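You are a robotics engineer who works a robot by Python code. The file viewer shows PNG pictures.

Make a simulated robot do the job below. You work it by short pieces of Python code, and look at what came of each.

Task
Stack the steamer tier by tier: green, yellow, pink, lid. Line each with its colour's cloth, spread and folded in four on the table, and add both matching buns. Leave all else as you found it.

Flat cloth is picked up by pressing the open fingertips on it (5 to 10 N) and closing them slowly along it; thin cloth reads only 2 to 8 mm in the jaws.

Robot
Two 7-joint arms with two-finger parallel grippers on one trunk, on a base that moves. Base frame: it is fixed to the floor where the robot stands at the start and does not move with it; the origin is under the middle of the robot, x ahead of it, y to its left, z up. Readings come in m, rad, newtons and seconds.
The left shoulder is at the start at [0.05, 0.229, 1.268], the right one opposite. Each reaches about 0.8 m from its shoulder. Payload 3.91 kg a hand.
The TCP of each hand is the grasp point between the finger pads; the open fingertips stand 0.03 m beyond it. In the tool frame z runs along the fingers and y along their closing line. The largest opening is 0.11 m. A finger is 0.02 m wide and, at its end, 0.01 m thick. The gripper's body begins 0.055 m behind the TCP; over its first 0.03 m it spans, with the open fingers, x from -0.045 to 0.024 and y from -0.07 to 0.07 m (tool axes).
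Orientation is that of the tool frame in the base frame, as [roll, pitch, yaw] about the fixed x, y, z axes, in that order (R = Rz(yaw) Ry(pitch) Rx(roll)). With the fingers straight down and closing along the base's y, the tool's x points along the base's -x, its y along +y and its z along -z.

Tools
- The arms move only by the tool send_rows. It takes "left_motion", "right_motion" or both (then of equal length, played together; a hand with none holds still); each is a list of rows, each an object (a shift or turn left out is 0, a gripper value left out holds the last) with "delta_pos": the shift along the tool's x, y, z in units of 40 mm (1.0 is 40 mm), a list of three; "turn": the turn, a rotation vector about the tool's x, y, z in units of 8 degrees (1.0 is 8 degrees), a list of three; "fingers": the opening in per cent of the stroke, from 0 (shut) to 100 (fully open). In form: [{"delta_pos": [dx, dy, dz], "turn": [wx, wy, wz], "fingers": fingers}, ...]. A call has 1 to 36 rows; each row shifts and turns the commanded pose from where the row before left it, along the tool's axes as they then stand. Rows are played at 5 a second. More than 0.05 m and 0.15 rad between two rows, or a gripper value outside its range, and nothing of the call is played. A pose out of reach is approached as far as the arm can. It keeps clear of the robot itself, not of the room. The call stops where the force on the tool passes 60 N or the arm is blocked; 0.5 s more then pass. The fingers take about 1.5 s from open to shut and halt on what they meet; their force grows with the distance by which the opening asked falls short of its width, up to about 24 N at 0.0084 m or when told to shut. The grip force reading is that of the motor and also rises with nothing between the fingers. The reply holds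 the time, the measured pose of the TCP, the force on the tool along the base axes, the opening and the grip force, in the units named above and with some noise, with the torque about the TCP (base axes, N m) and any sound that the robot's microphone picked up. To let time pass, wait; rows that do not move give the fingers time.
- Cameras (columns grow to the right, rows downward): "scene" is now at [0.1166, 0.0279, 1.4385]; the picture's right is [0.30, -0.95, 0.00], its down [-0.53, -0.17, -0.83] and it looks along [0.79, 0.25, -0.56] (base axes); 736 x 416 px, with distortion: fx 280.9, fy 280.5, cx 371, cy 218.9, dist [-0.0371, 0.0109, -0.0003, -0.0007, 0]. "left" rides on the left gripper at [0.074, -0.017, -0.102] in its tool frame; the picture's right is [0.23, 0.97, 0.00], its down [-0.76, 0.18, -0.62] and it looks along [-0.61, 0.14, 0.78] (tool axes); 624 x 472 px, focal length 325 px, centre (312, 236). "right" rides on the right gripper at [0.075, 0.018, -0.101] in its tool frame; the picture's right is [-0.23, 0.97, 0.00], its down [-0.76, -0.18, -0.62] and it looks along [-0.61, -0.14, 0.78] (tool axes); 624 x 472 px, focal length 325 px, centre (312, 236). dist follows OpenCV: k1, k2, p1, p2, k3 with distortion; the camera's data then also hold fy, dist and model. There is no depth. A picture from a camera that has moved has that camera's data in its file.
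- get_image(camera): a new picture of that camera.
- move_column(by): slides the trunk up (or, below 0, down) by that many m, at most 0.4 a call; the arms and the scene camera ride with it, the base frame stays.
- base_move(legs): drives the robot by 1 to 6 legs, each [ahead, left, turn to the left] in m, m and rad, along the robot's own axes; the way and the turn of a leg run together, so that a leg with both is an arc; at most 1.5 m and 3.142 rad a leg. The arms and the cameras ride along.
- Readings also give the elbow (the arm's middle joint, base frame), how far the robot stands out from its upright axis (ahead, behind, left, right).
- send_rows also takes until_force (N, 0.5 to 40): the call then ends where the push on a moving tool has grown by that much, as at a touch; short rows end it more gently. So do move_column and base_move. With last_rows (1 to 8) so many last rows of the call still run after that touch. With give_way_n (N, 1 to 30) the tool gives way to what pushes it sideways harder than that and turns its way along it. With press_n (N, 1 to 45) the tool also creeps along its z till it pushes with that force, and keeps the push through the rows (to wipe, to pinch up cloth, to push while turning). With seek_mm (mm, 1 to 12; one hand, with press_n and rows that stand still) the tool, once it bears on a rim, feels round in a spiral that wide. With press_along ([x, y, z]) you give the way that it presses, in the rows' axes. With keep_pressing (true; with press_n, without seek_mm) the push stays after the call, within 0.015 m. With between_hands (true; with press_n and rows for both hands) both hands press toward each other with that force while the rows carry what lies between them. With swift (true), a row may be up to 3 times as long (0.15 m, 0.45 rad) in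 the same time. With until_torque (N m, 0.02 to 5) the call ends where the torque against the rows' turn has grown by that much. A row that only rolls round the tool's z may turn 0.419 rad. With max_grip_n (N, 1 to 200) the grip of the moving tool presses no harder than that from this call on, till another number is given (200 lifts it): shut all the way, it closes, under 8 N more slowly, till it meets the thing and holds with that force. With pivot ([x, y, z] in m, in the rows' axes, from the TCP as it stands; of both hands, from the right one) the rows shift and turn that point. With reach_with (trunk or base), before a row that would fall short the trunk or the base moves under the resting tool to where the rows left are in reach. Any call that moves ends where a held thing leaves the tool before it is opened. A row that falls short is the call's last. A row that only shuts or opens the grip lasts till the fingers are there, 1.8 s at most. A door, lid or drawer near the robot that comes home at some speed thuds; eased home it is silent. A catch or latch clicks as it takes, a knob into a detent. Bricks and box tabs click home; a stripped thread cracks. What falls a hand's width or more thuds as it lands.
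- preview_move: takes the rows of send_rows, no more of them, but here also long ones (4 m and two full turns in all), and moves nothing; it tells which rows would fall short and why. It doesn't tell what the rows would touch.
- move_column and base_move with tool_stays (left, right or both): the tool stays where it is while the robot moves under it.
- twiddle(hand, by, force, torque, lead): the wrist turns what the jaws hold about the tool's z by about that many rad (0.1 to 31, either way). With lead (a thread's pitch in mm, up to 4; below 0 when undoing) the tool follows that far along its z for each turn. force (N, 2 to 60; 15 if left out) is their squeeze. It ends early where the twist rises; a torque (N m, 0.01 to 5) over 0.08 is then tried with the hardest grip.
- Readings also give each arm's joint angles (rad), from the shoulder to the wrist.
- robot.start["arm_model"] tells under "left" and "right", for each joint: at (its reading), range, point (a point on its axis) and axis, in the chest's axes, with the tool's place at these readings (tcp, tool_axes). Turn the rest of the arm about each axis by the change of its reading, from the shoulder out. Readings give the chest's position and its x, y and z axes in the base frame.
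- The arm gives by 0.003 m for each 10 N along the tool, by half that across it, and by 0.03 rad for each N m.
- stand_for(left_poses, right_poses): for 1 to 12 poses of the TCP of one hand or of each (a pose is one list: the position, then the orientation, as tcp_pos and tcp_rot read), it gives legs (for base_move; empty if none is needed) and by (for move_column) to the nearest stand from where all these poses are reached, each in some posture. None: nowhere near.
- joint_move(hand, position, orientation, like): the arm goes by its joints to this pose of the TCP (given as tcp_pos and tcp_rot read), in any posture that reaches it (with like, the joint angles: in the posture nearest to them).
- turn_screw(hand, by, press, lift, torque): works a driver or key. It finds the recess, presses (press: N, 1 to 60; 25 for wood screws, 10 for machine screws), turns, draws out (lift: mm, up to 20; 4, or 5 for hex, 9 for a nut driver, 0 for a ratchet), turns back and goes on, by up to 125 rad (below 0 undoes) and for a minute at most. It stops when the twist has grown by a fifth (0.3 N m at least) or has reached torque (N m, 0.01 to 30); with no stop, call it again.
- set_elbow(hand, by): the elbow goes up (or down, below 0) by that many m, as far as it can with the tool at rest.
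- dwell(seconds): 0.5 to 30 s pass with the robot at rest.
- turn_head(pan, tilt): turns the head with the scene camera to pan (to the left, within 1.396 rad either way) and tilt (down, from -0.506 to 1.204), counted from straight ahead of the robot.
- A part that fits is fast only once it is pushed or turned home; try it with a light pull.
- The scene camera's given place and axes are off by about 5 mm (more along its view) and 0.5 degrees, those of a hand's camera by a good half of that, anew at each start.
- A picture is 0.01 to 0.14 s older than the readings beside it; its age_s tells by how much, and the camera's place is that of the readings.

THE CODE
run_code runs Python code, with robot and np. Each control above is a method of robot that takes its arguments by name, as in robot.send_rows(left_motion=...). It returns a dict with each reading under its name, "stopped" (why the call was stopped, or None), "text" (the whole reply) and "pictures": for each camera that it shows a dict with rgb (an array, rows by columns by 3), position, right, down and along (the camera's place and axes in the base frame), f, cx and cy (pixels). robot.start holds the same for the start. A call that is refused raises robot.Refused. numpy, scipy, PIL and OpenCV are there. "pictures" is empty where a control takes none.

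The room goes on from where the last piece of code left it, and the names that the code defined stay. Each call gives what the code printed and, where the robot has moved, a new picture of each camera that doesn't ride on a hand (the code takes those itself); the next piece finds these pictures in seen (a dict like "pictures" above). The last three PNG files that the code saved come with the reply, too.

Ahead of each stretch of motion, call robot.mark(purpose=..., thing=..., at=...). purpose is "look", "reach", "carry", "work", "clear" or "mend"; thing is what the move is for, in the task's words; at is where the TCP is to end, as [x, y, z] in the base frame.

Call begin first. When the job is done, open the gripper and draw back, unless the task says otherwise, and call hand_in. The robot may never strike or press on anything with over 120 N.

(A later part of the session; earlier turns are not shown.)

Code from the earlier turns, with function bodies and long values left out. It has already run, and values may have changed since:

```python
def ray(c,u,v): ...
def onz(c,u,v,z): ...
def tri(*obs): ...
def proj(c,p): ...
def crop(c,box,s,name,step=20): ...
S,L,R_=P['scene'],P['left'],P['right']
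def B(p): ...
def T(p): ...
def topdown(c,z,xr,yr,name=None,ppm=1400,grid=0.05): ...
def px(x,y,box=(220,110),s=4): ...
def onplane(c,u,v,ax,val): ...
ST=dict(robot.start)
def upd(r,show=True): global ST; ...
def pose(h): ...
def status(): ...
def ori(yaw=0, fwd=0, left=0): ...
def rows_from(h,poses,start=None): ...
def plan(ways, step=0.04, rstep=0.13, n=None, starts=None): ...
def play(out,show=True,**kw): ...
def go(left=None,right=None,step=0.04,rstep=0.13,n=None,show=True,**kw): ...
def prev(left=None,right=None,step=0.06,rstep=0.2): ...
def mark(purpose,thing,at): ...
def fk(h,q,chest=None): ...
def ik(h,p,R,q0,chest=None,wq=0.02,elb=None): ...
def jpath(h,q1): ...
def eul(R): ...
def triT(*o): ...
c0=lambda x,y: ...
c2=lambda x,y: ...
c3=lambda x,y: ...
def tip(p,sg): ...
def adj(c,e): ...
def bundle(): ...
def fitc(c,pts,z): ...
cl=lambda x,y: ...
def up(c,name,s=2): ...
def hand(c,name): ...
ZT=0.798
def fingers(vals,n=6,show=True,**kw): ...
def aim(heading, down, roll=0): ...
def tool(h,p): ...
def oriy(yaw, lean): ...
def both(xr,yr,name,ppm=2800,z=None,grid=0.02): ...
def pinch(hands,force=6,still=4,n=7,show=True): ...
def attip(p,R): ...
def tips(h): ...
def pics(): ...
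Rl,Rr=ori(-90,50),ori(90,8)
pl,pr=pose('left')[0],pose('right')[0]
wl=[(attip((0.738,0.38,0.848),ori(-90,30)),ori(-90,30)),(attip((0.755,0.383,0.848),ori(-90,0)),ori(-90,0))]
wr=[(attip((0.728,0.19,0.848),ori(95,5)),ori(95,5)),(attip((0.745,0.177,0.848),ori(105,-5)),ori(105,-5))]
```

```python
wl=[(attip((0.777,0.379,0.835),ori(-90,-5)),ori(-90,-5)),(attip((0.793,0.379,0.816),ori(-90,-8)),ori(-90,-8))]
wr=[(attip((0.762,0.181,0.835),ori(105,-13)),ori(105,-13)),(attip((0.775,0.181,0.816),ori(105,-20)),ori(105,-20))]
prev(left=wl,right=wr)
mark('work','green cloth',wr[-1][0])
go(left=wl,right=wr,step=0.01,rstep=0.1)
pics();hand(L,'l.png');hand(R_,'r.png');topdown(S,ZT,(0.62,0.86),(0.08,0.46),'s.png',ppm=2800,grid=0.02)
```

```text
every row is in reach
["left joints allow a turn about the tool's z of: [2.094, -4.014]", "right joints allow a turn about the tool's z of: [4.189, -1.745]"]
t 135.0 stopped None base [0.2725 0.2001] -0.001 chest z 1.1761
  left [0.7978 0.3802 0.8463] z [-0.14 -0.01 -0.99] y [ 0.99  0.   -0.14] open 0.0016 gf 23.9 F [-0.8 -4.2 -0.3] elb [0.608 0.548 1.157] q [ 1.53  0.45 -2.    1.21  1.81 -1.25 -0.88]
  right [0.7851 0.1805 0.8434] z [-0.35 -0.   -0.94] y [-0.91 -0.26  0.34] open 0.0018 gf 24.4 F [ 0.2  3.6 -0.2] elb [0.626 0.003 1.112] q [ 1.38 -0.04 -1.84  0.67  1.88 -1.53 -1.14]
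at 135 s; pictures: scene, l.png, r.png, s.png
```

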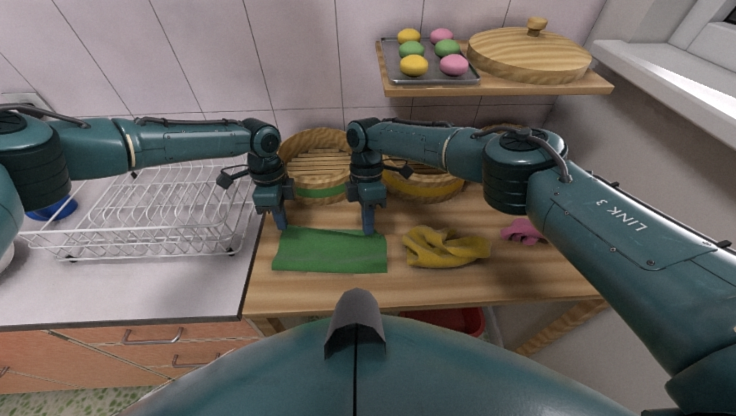

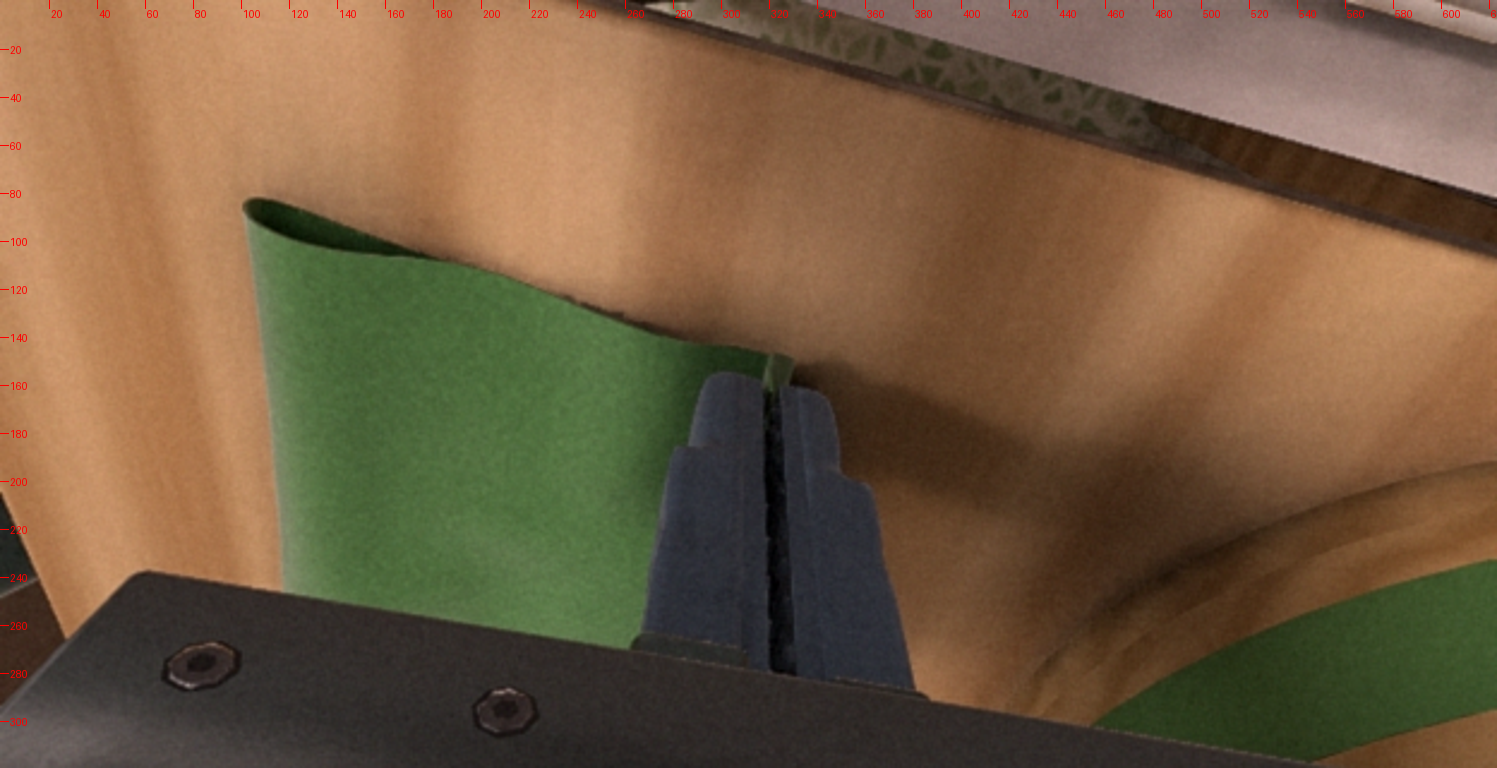

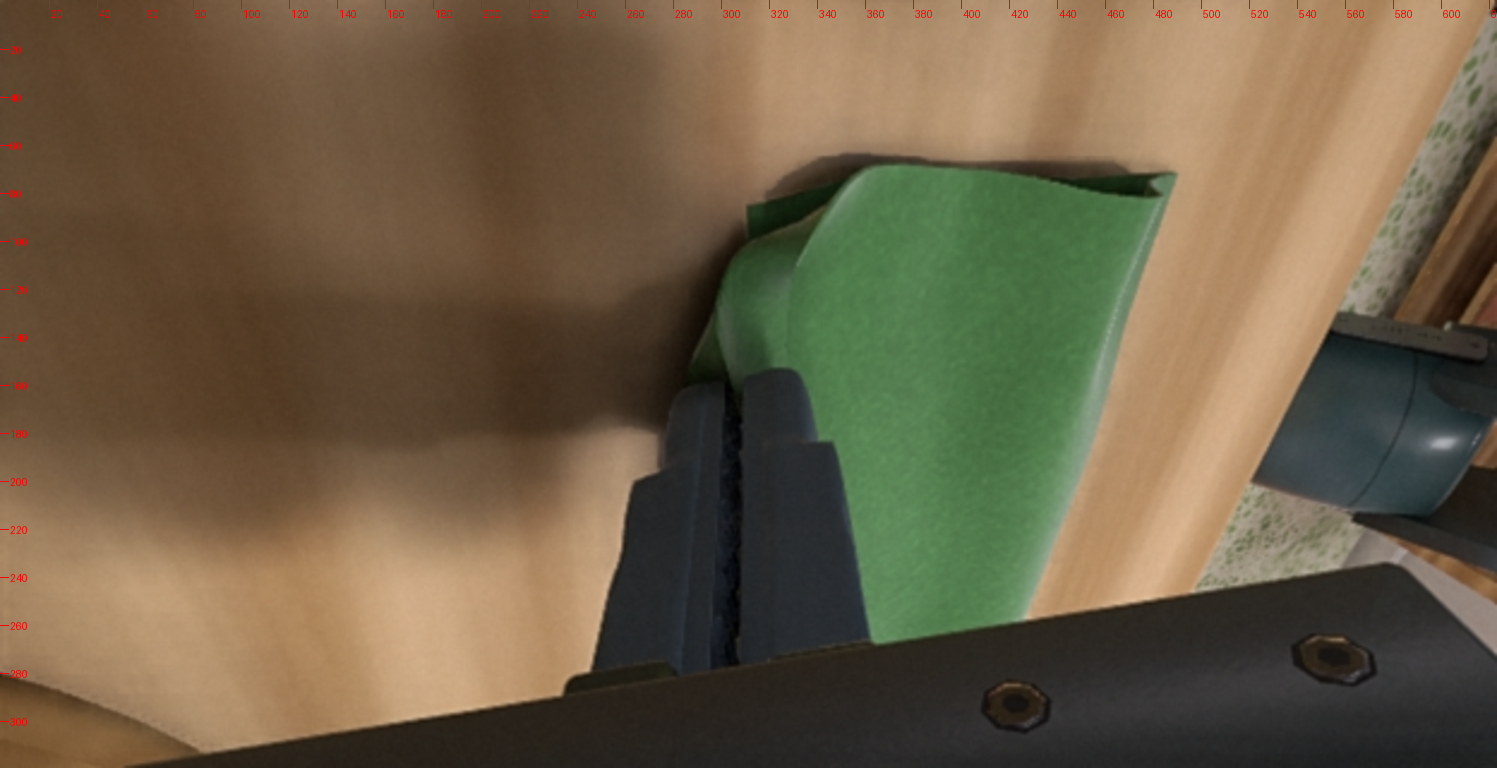

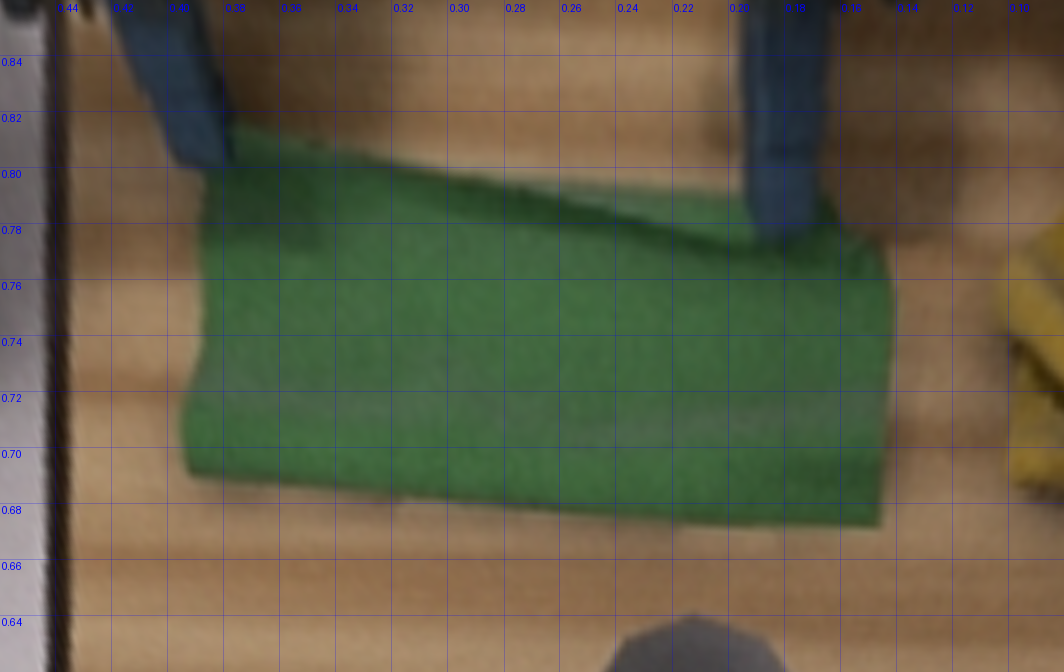

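```python
mark('clear','green cloth',[0.76,0.13,0.93])
r=upd(robot.send_rows(left_motion=[{'fingers':16}],right_motion=[{'fingers':16}]),False)
wl=[(attip((0.815,0.379,0.818),ori(-90,5)),ori(-90,5)),((0.81,0.375,0.89),ori(-80,5),0.03),((0.75,0.375,0.94),ori(-60,0),0.045)]
wr=[(attip((0.805,0.162,0.812),ori(105,-5)),ori(105,-5)),((0.80,0.15,0.885),ori(95,0),0.03),((0.74,0.14,0.93),ori(80,0),0.045)]
go(left=wl,right=wr,step=0.018)
pics();hand(L,'l.png');hand(R_,'r.png');topdown(S,ZT,(0.62,0.86),(0.08,0.46),'s.png',ppm=2800,grid=0.02)
```

```text
["left joints allow a turn about the tool's z of: [2.967, -3.142]", "right joints allow a turn about the tool's z of: [3.491, -2.793]"]
t 138.1 stopped None base [0.2725 0.2001] -0.001 chest z 1.1782
  left [0.749  0.3747 0.9392] z [ 0.  0. -1.] y [0.86 0.51 0.01] open 0.0447 gf 0.2 F [ 0.2 -0.2 -0.2] elb [0.576 0.599 1.228] q [ 1.8   0.64 -2.04  1.7   1.71 -1.23 -0.05]
  right [0.7405 0.14   0.9303] z [-0.   -0.01 -1.  ] y [-0.98  0.18  0.  ] open 0.0448 gf 0.0 F [ 0.1 -0.  -0.1] elb [ 0.619 -0.117  1.214] q [ 1.72  0.35 -1.95  1.6   1.7  -1.25 -0.19]
at 138 s; pictures: scene, l.png, r.png, s.png
```

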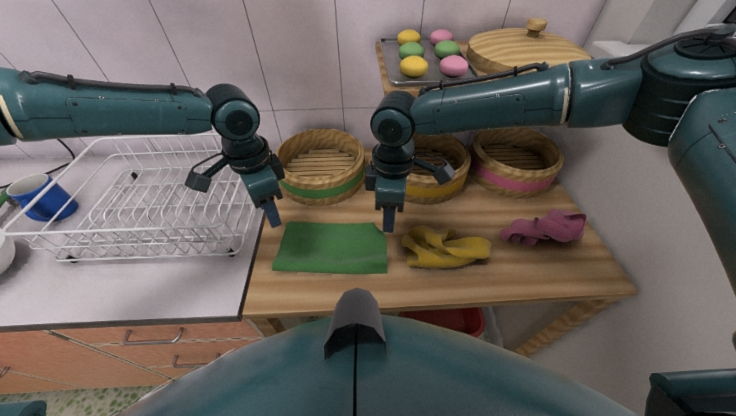

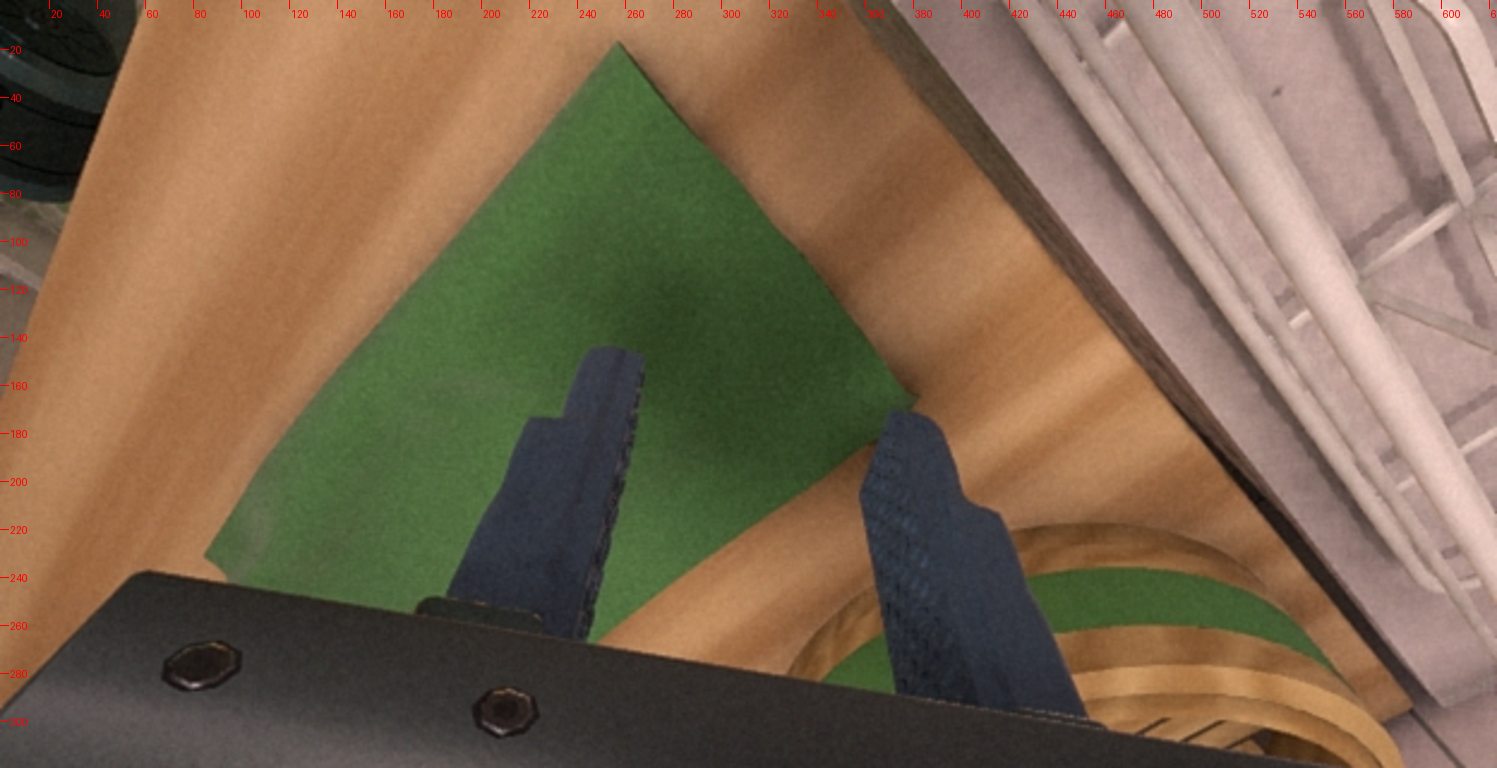

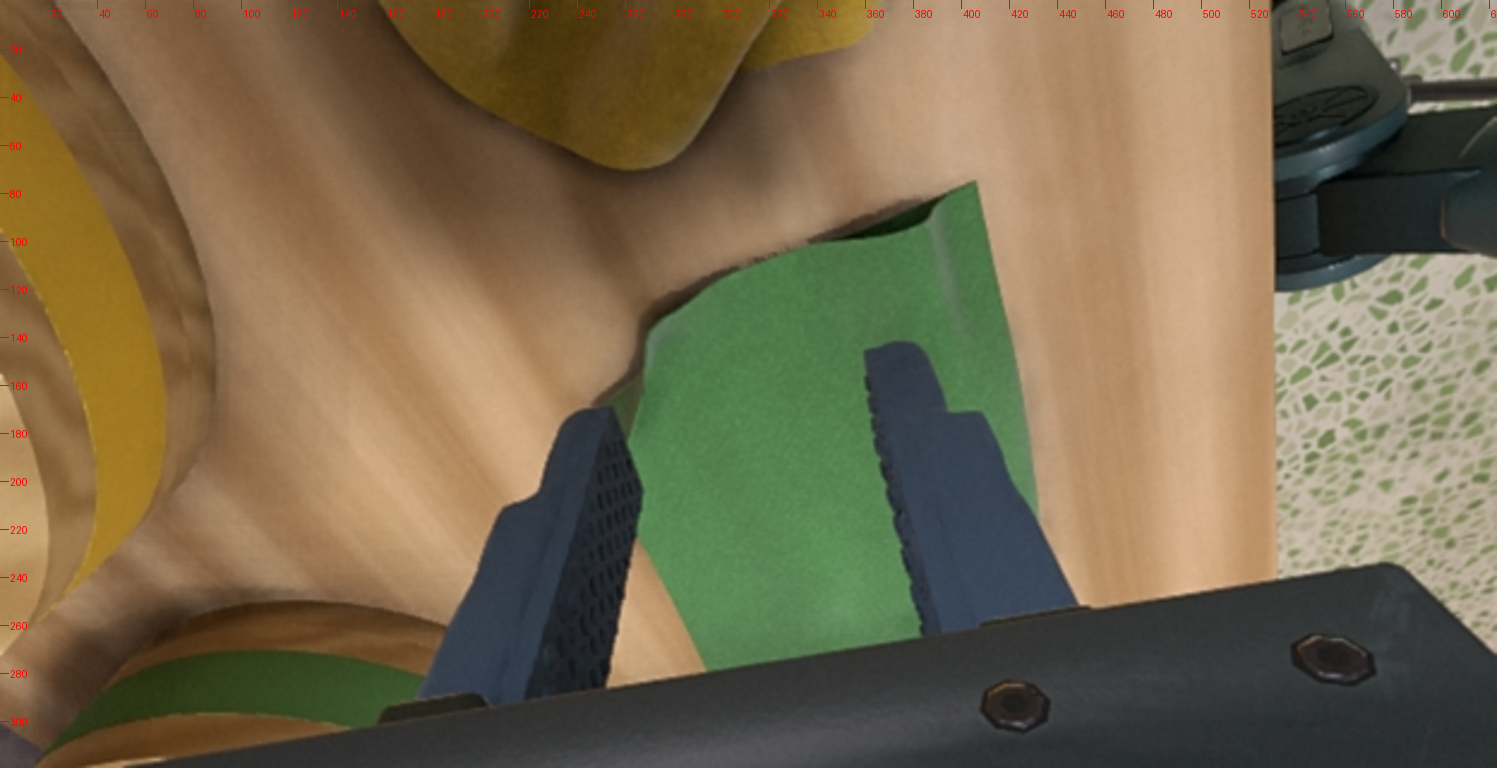

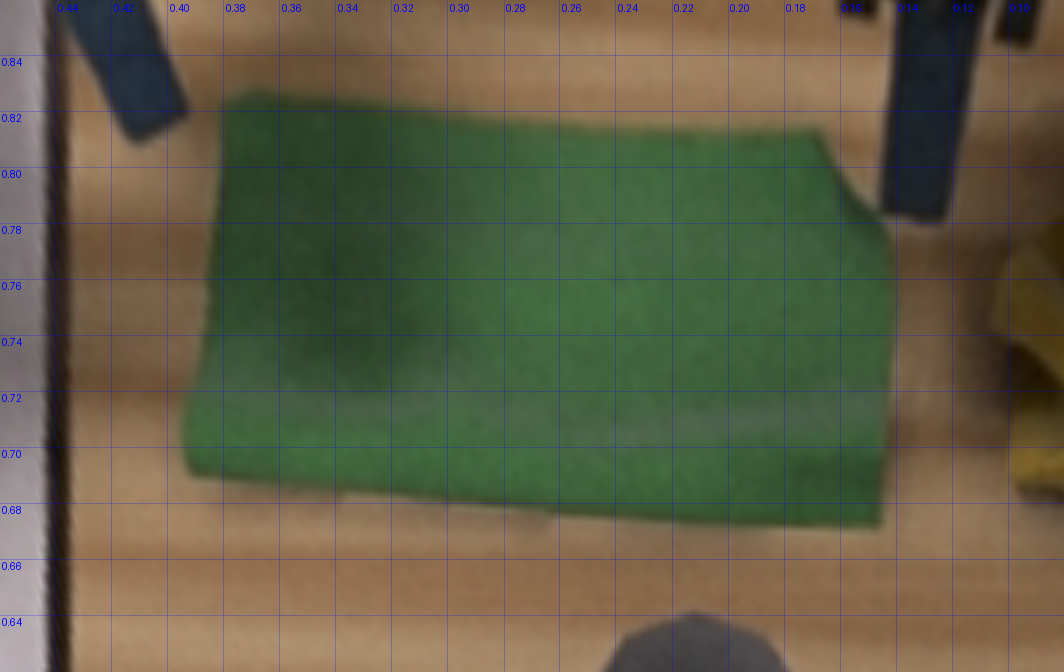

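```python
mark('mend','green cloth',[0.675,0.197,0.832])
wl=[((0.73,0.358,0.88),ori(-15),0.04),((0.727,0.353,0.836),ori(-3),0.04)]
wr=[((0.72,0.18,0.88),ori(20),0.04),((0.716,0.195,0.837),ori(-3),0.04)]
prev(left=wl,right=wr)
go(left=wl,right=wr,step=0.02,show=False)
out=plan({'left':[((0.689,0.355,0.836),None)],'right':[((0.674,0.196,0.837),None)]},step=0.006)
out={h:[(pose(h)[0],pose(h)[1],None)]*3+[(np.r_[p[:2],pose(h)[0][2]],R,f) for p,R,f in v] for h,v in out.items()}
play(out,press_n=2.5)
pics();hand(L,'l.png');hand(R_,'r.png');topdown(S,ZT,(0.62,0.86),(0.08,0.46),'s.png',ppm=2800,grid=0.02)
```

```text
every row is in reach
["left joints allow a turn about the tool's z of: [4.014, -1.92]", "right joints allow a turn about the tool's z of: [1.571, -4.363]"]
["left joints allow a turn about the tool's z of: [4.189, -1.745]", "right joints allow a turn about the tool's z of: [1.396, -4.538]"]
t 144.0 stopped None base [0.2725 0.2001] -0.001 chest z 1.1779
  left [0.6884 0.3549 0.8299] z [-0.   -0.01 -1.  ] y [ 0.06  1.   -0.01] open 0.0397 gf 0.3 F [ 0.8 -0.5  2.2] elb [0.589 0.587 1.182] q [ 1.63  0.59 -2.18  1.82  1.48 -1.    1.18]
  right [0.6736 0.1953 0.8319] z [ 0.01 -0.   -1.  ] y [ 0.05  1.   -0.  ] open 0.0399 gf 0.2 F [1.  0.2 2.1] elb [ 0.632 -0.064  1.168] q [ 1.57  0.17 -2.08  1.65  1.52 -1.06  1.55]
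at 144 s; pictures: scene, l.png, r.png, s.png
```

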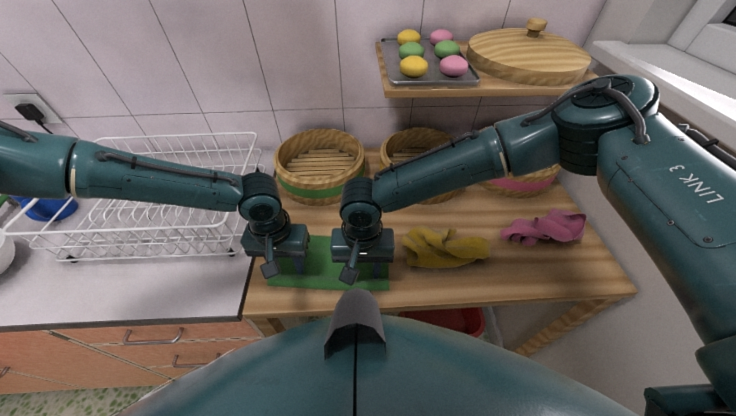

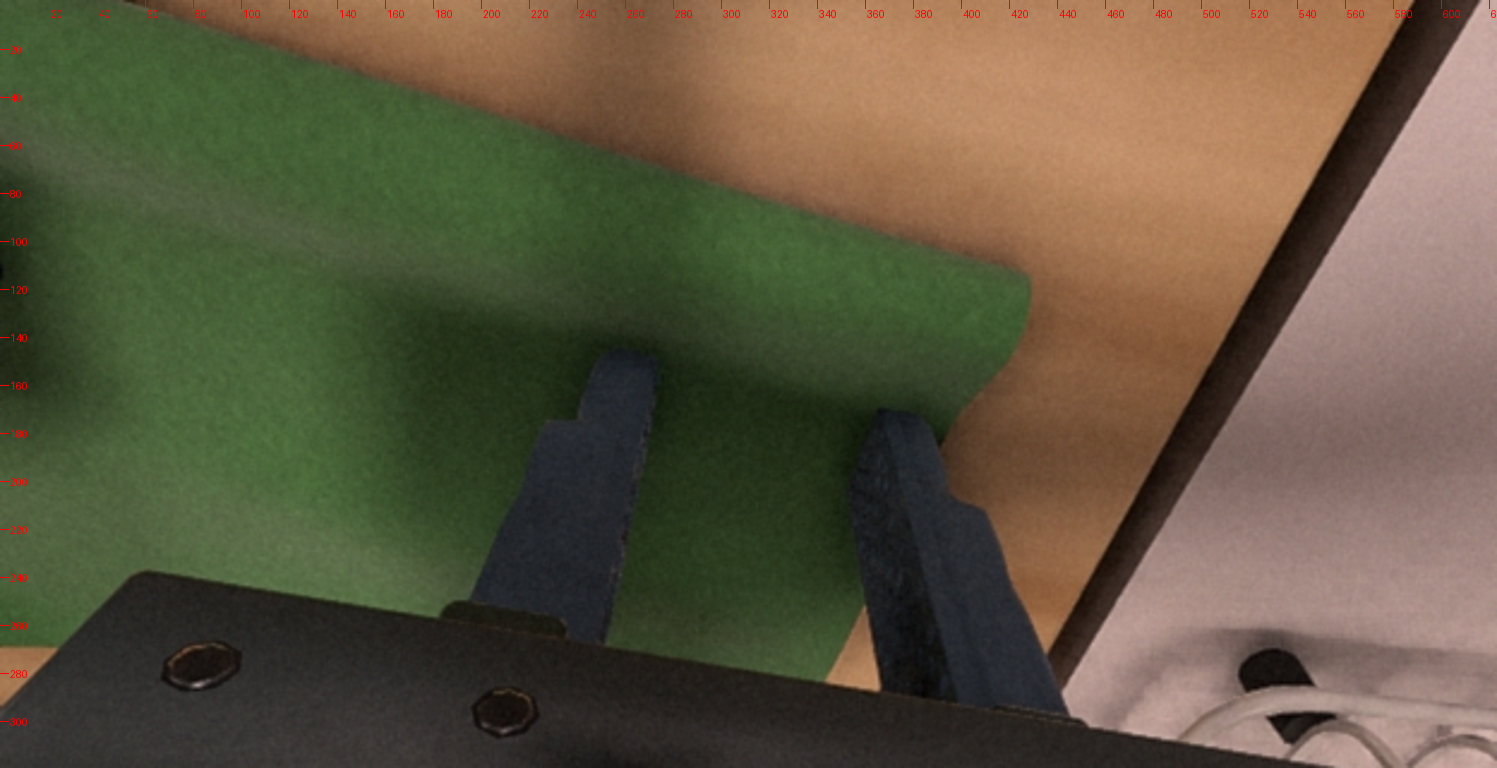

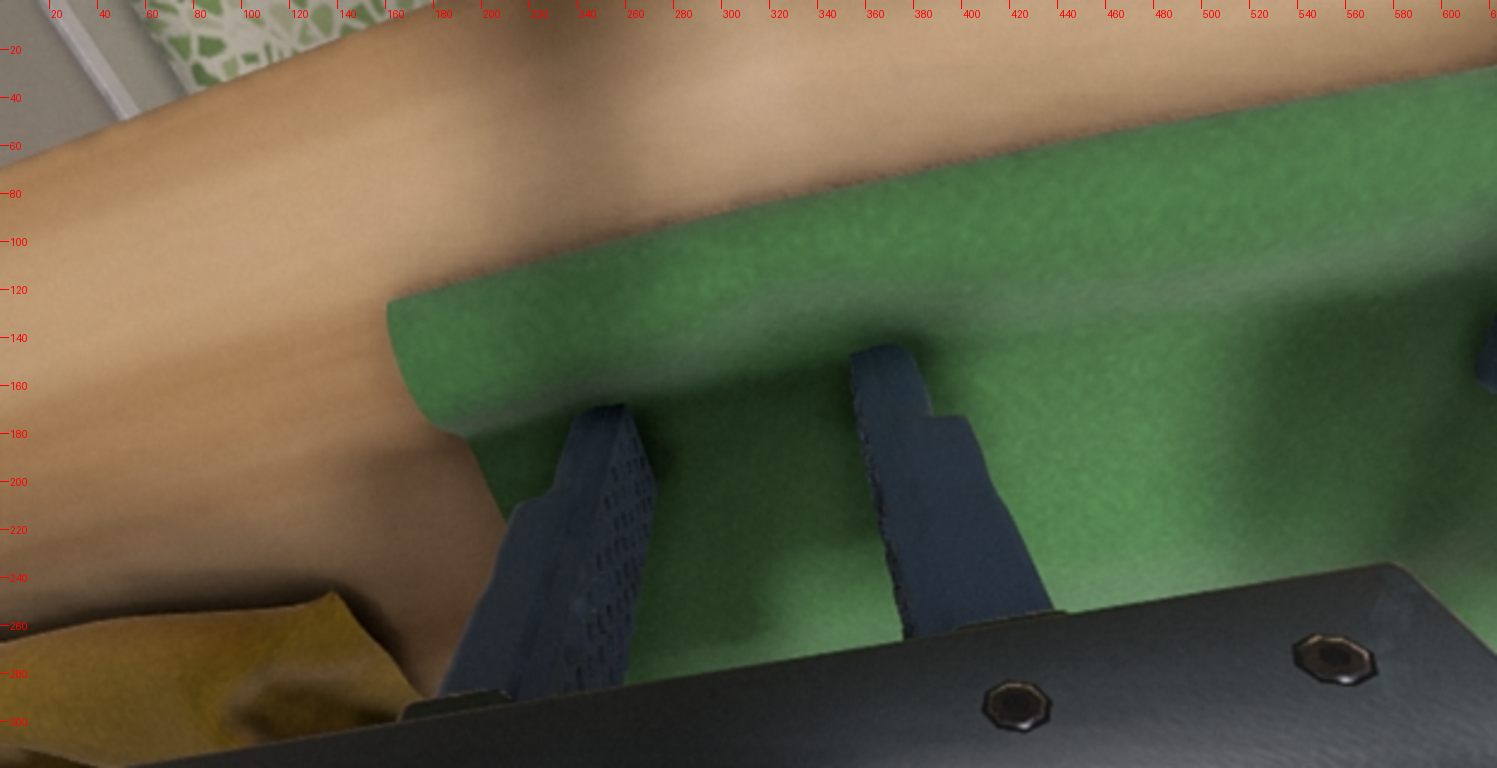

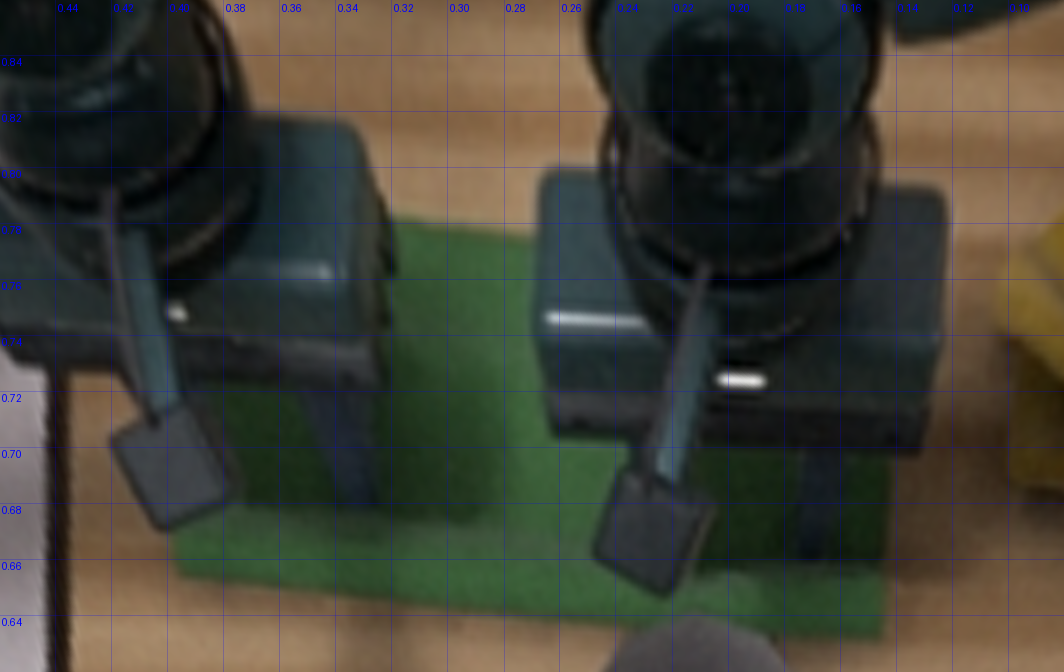

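```python
def slide(d,force=2.5,step=0.008,show=False):
    out={}
    n=int(np.ceil(max(np.linalg.norm(v) for v in d.values())/step))+1
    for h,v in d.items():
        p,R=pose(h);out[h]=[(p+np.r_[v,0]*(i+1)/n,R,None) for i in range(n)]
    return play(out,show,press_n=force)
mark('mend','green cloth',[0.725,0.18,0.832])
slide({'left':np.array([0.036,-0.02]),'right':np.array([0.052,-0.019])})
wl=[((0.735,0.337,0.87),ori(-10),0.03),((0.80,0.345,0.875),ori(-90),0.024)]
wr=[((0.735,0.172,0.87),ori(10),0.03),((0.80,0.165,0.875),ori(90),0.024)]
prev(left=wl,right=wr)
mark('reach','green cloth',wr[-1][0])
go(left=wl,right=wr,step=0.025)
pics();hand(L,'l.png');hand(R_,'r.png');both([(0.72,0.87),(0.72,0.87)],[(0.29,0.42),(0.09,0.22)],'b.png',ppm=5000,grid=0.01)
```

```text
["left joints allow a turn about the tool's z of: [4.014, -1.92]", "right joints allow a turn about the tool's z of: [1.571, -4.189]"]
every row is in reach
["left joints allow a turn about the tool's z of: [2.269, -3.84]", "right joints allow a turn about the tool's z of: [3.665, -2.443]"]
t 149.3 stopped None base [0.2725 0.2   ] -0.001 chest z 1.18
  left [0.8    0.3445 0.8743] z [ 0.  0. -1.] y [1. 0. 0.] open 0.0236 gf 0.1 F [ 0.  -0.3 -0.3] elb [0.609 0.548 1.176] q [ 1.58  0.45 -1.98  1.36  1.67 -1.18 -0.68]
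  right [0.7995 0.1652 0.8742] z [ 0.  0. -1.] y [-1. -0. -0.] open 0.0238 gf 0.0 F [-0.1 -0.2 -0.4] elb [ 0.632 -0.065  1.162] q [ 1.53  0.18 -1.92  1.19  1.67 -1.23 -0.57]
at 149 s; pictures: scene, l.png, r.png, b.png
```

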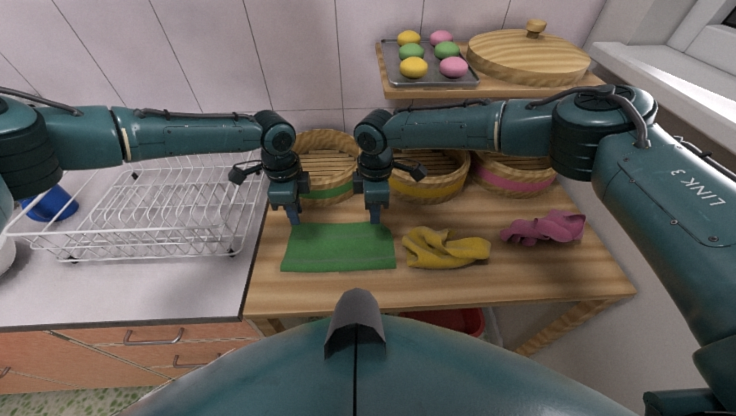

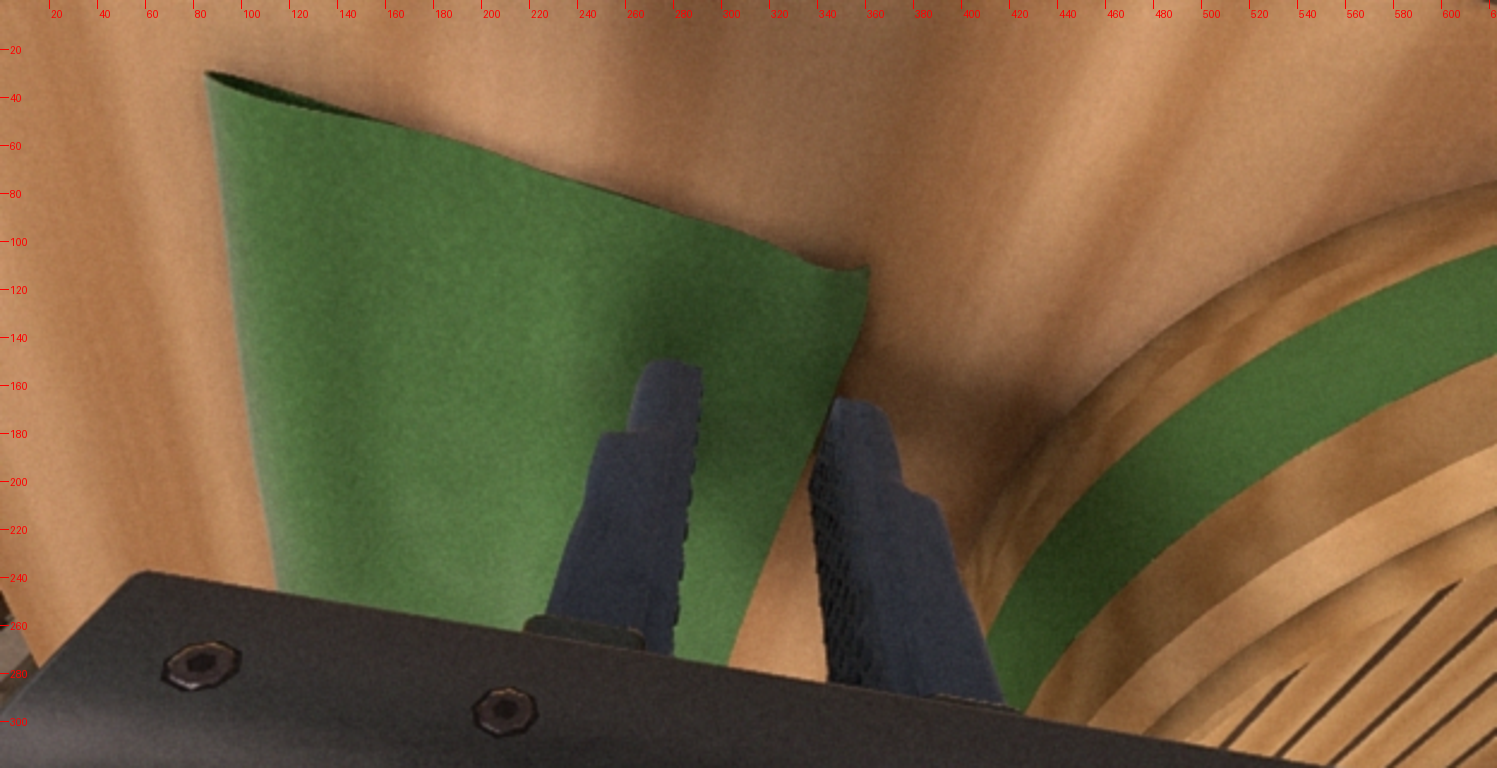

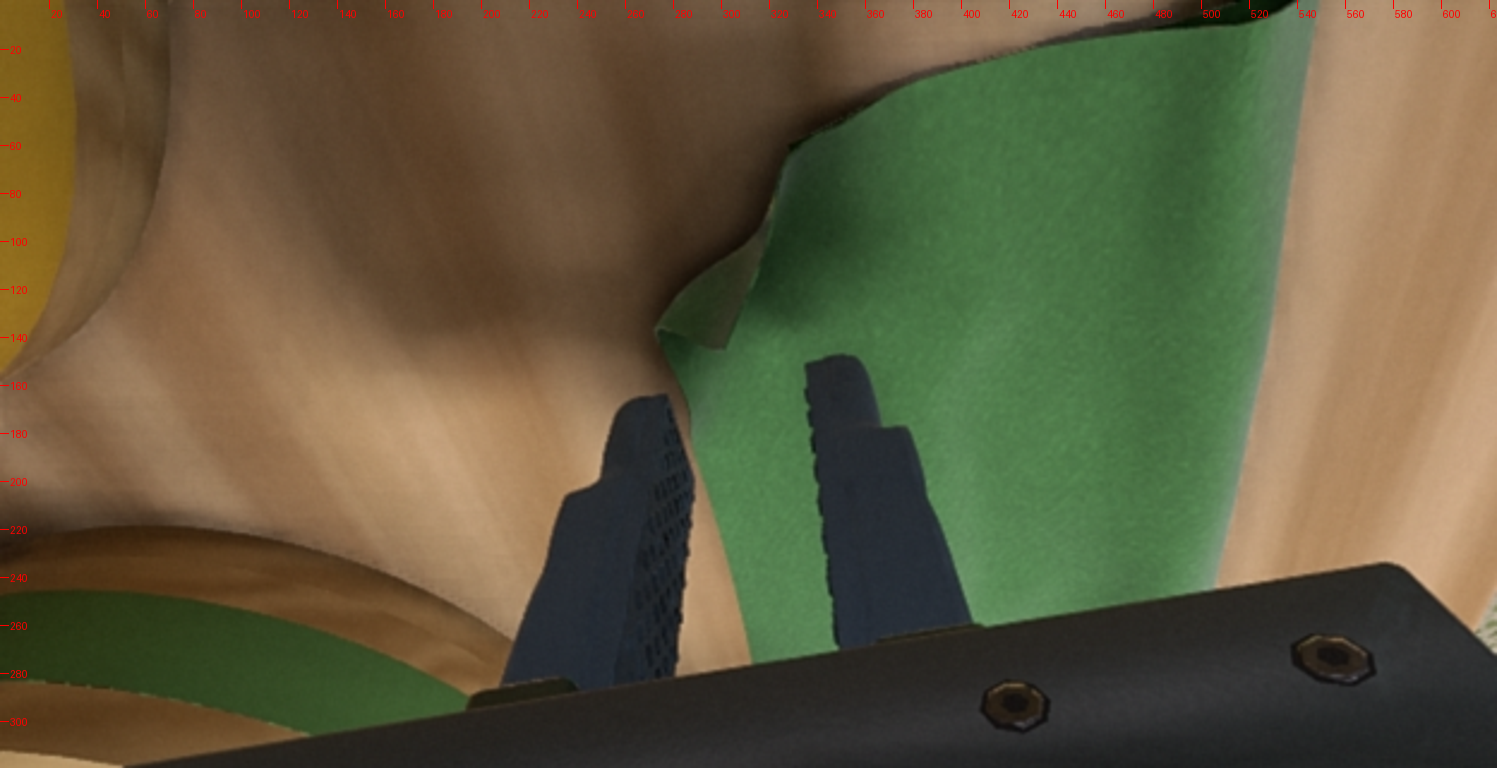

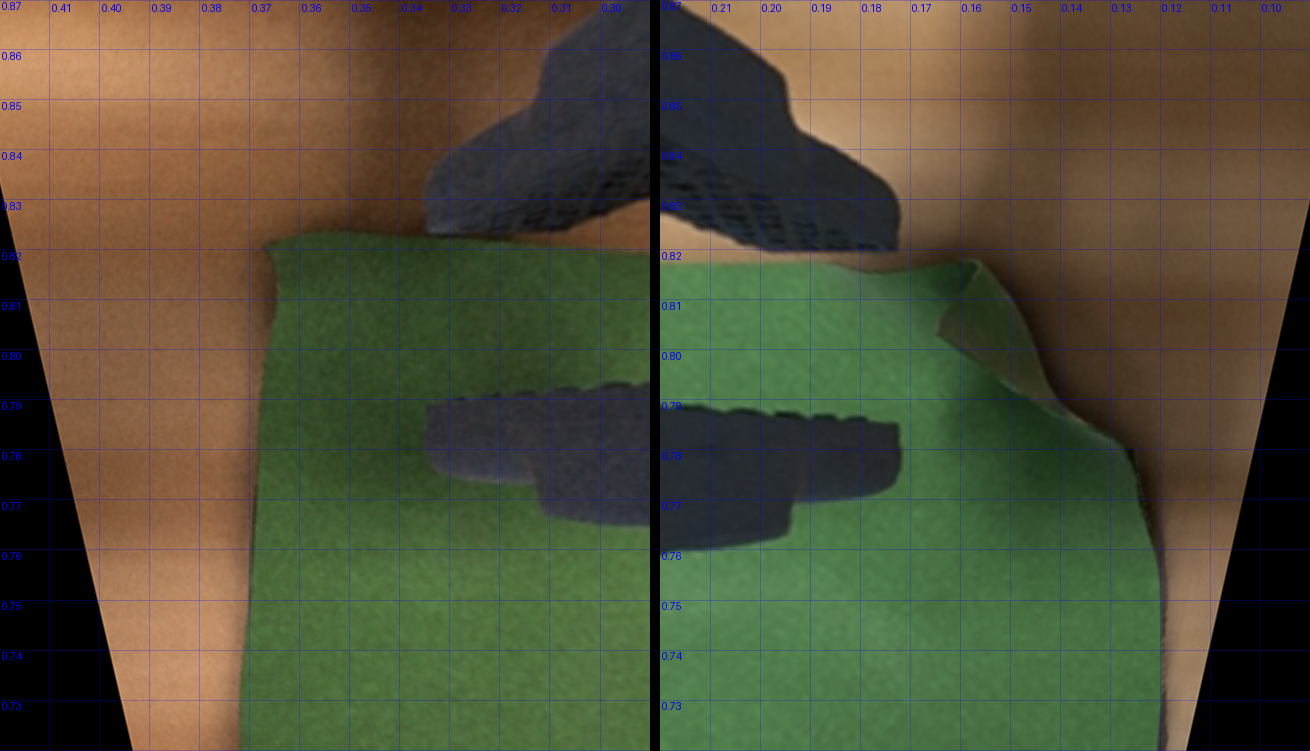

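```python
mark('mend','green cloth',[0.805,0.15,0.834])
go(left=[((0.808,0.351,0.85),None,0.02),((0.808,0.352,0.832),None,0.02)],right=[((0.804,0.152,0.862),ori(35),0.028),((0.805,0.150,0.8345),ori(32),0.028)],step=0.015)
pics();hand(R_,'r.png')
def pinch(hands,force=5,still=3,fr=(0.6,0),show=True,move=None,other=None):
    rw={}
    for h in hands:
        o=ST[h+'_opening']/0.11*100
        rw[h+'_motion']=[{'delta_pos':[0,0,0]} for i in range(still)]+[{'fingers':float(o*f)} for f in fr]
    r=upd(robot.send_rows(**rw,press_n=force),show)
    print([l for l in r['text'].split('\n') if l.split(':')[0] not in robot.start and 'joints allow' not in l])
    return r
pinch(['left'],fr=(0,0),show=False)
r=upd(robot.send_rows(right_motion=[{'fingers':0}]*2))
pics();hand(L,'l.png');hand(R_,'r2.png')
```

```text
["left joints allow a turn about the tool's z of: [2.269, -3.84]", "right joints allow a turn about the tool's z of: [2.618, -3.316]"]
t 152.0 stopped None base [0.2725 0.2001] -0.001 chest z 1.1776
  left [0.808  0.3524 0.832 ] z [ 0.  0. -1.] y [1. 0. 0.] open 0.0196 gf 0.1 F [-0.1 -0.3 -0.2] elb [0.61  0.54  1.152] q [ 1.51  0.42 -2.01  1.26  1.66 -1.12 -0.74]
  right [0.8054 0.1501 0.8343] z [-0.  0. -1.] y [-0.53  0.85  0.  ] open 0.0278 gf 0.0 F [-0.4 -0.2 -0.2] elb [ 0.63  -0.064  1.143] q [ 1.48  0.17 -1.97  1.13  1.68 -1.16  0.39]
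['left_mean force: [-0.42, -0.24, 3.51]', 'right_mean force: [-0.13, -0.05, -0.24]']
t 154.5 stopped None base [0.2725 0.2   ] -0.001 chest z 1.1776
  left [0.8082 0.352  0.8288] z [ 0. -0. -1.] y [1. 0. 0.] open 0.0075 gf 17.7 F [-0.5 -0.8  4. ] elb [0.612 0.538 1.149] q [ 1.5   0.42 -2.    1.26  1.66 -1.11 -0.74]
  right [0.8048 0.1497 0.8352] z [-0.  0. -1.] y [-0.53  0.85  0.  ] open 0.0018 gf 24.0 F [-0.3 -0.   0.2] elb [ 0.63  -0.064  1.143] q [ 1.48  0.18 -1.97  1.13  1.68 -1.16  0.4 ]
at 155 s; pictures: scene, r.png, l.png, r2.png
```

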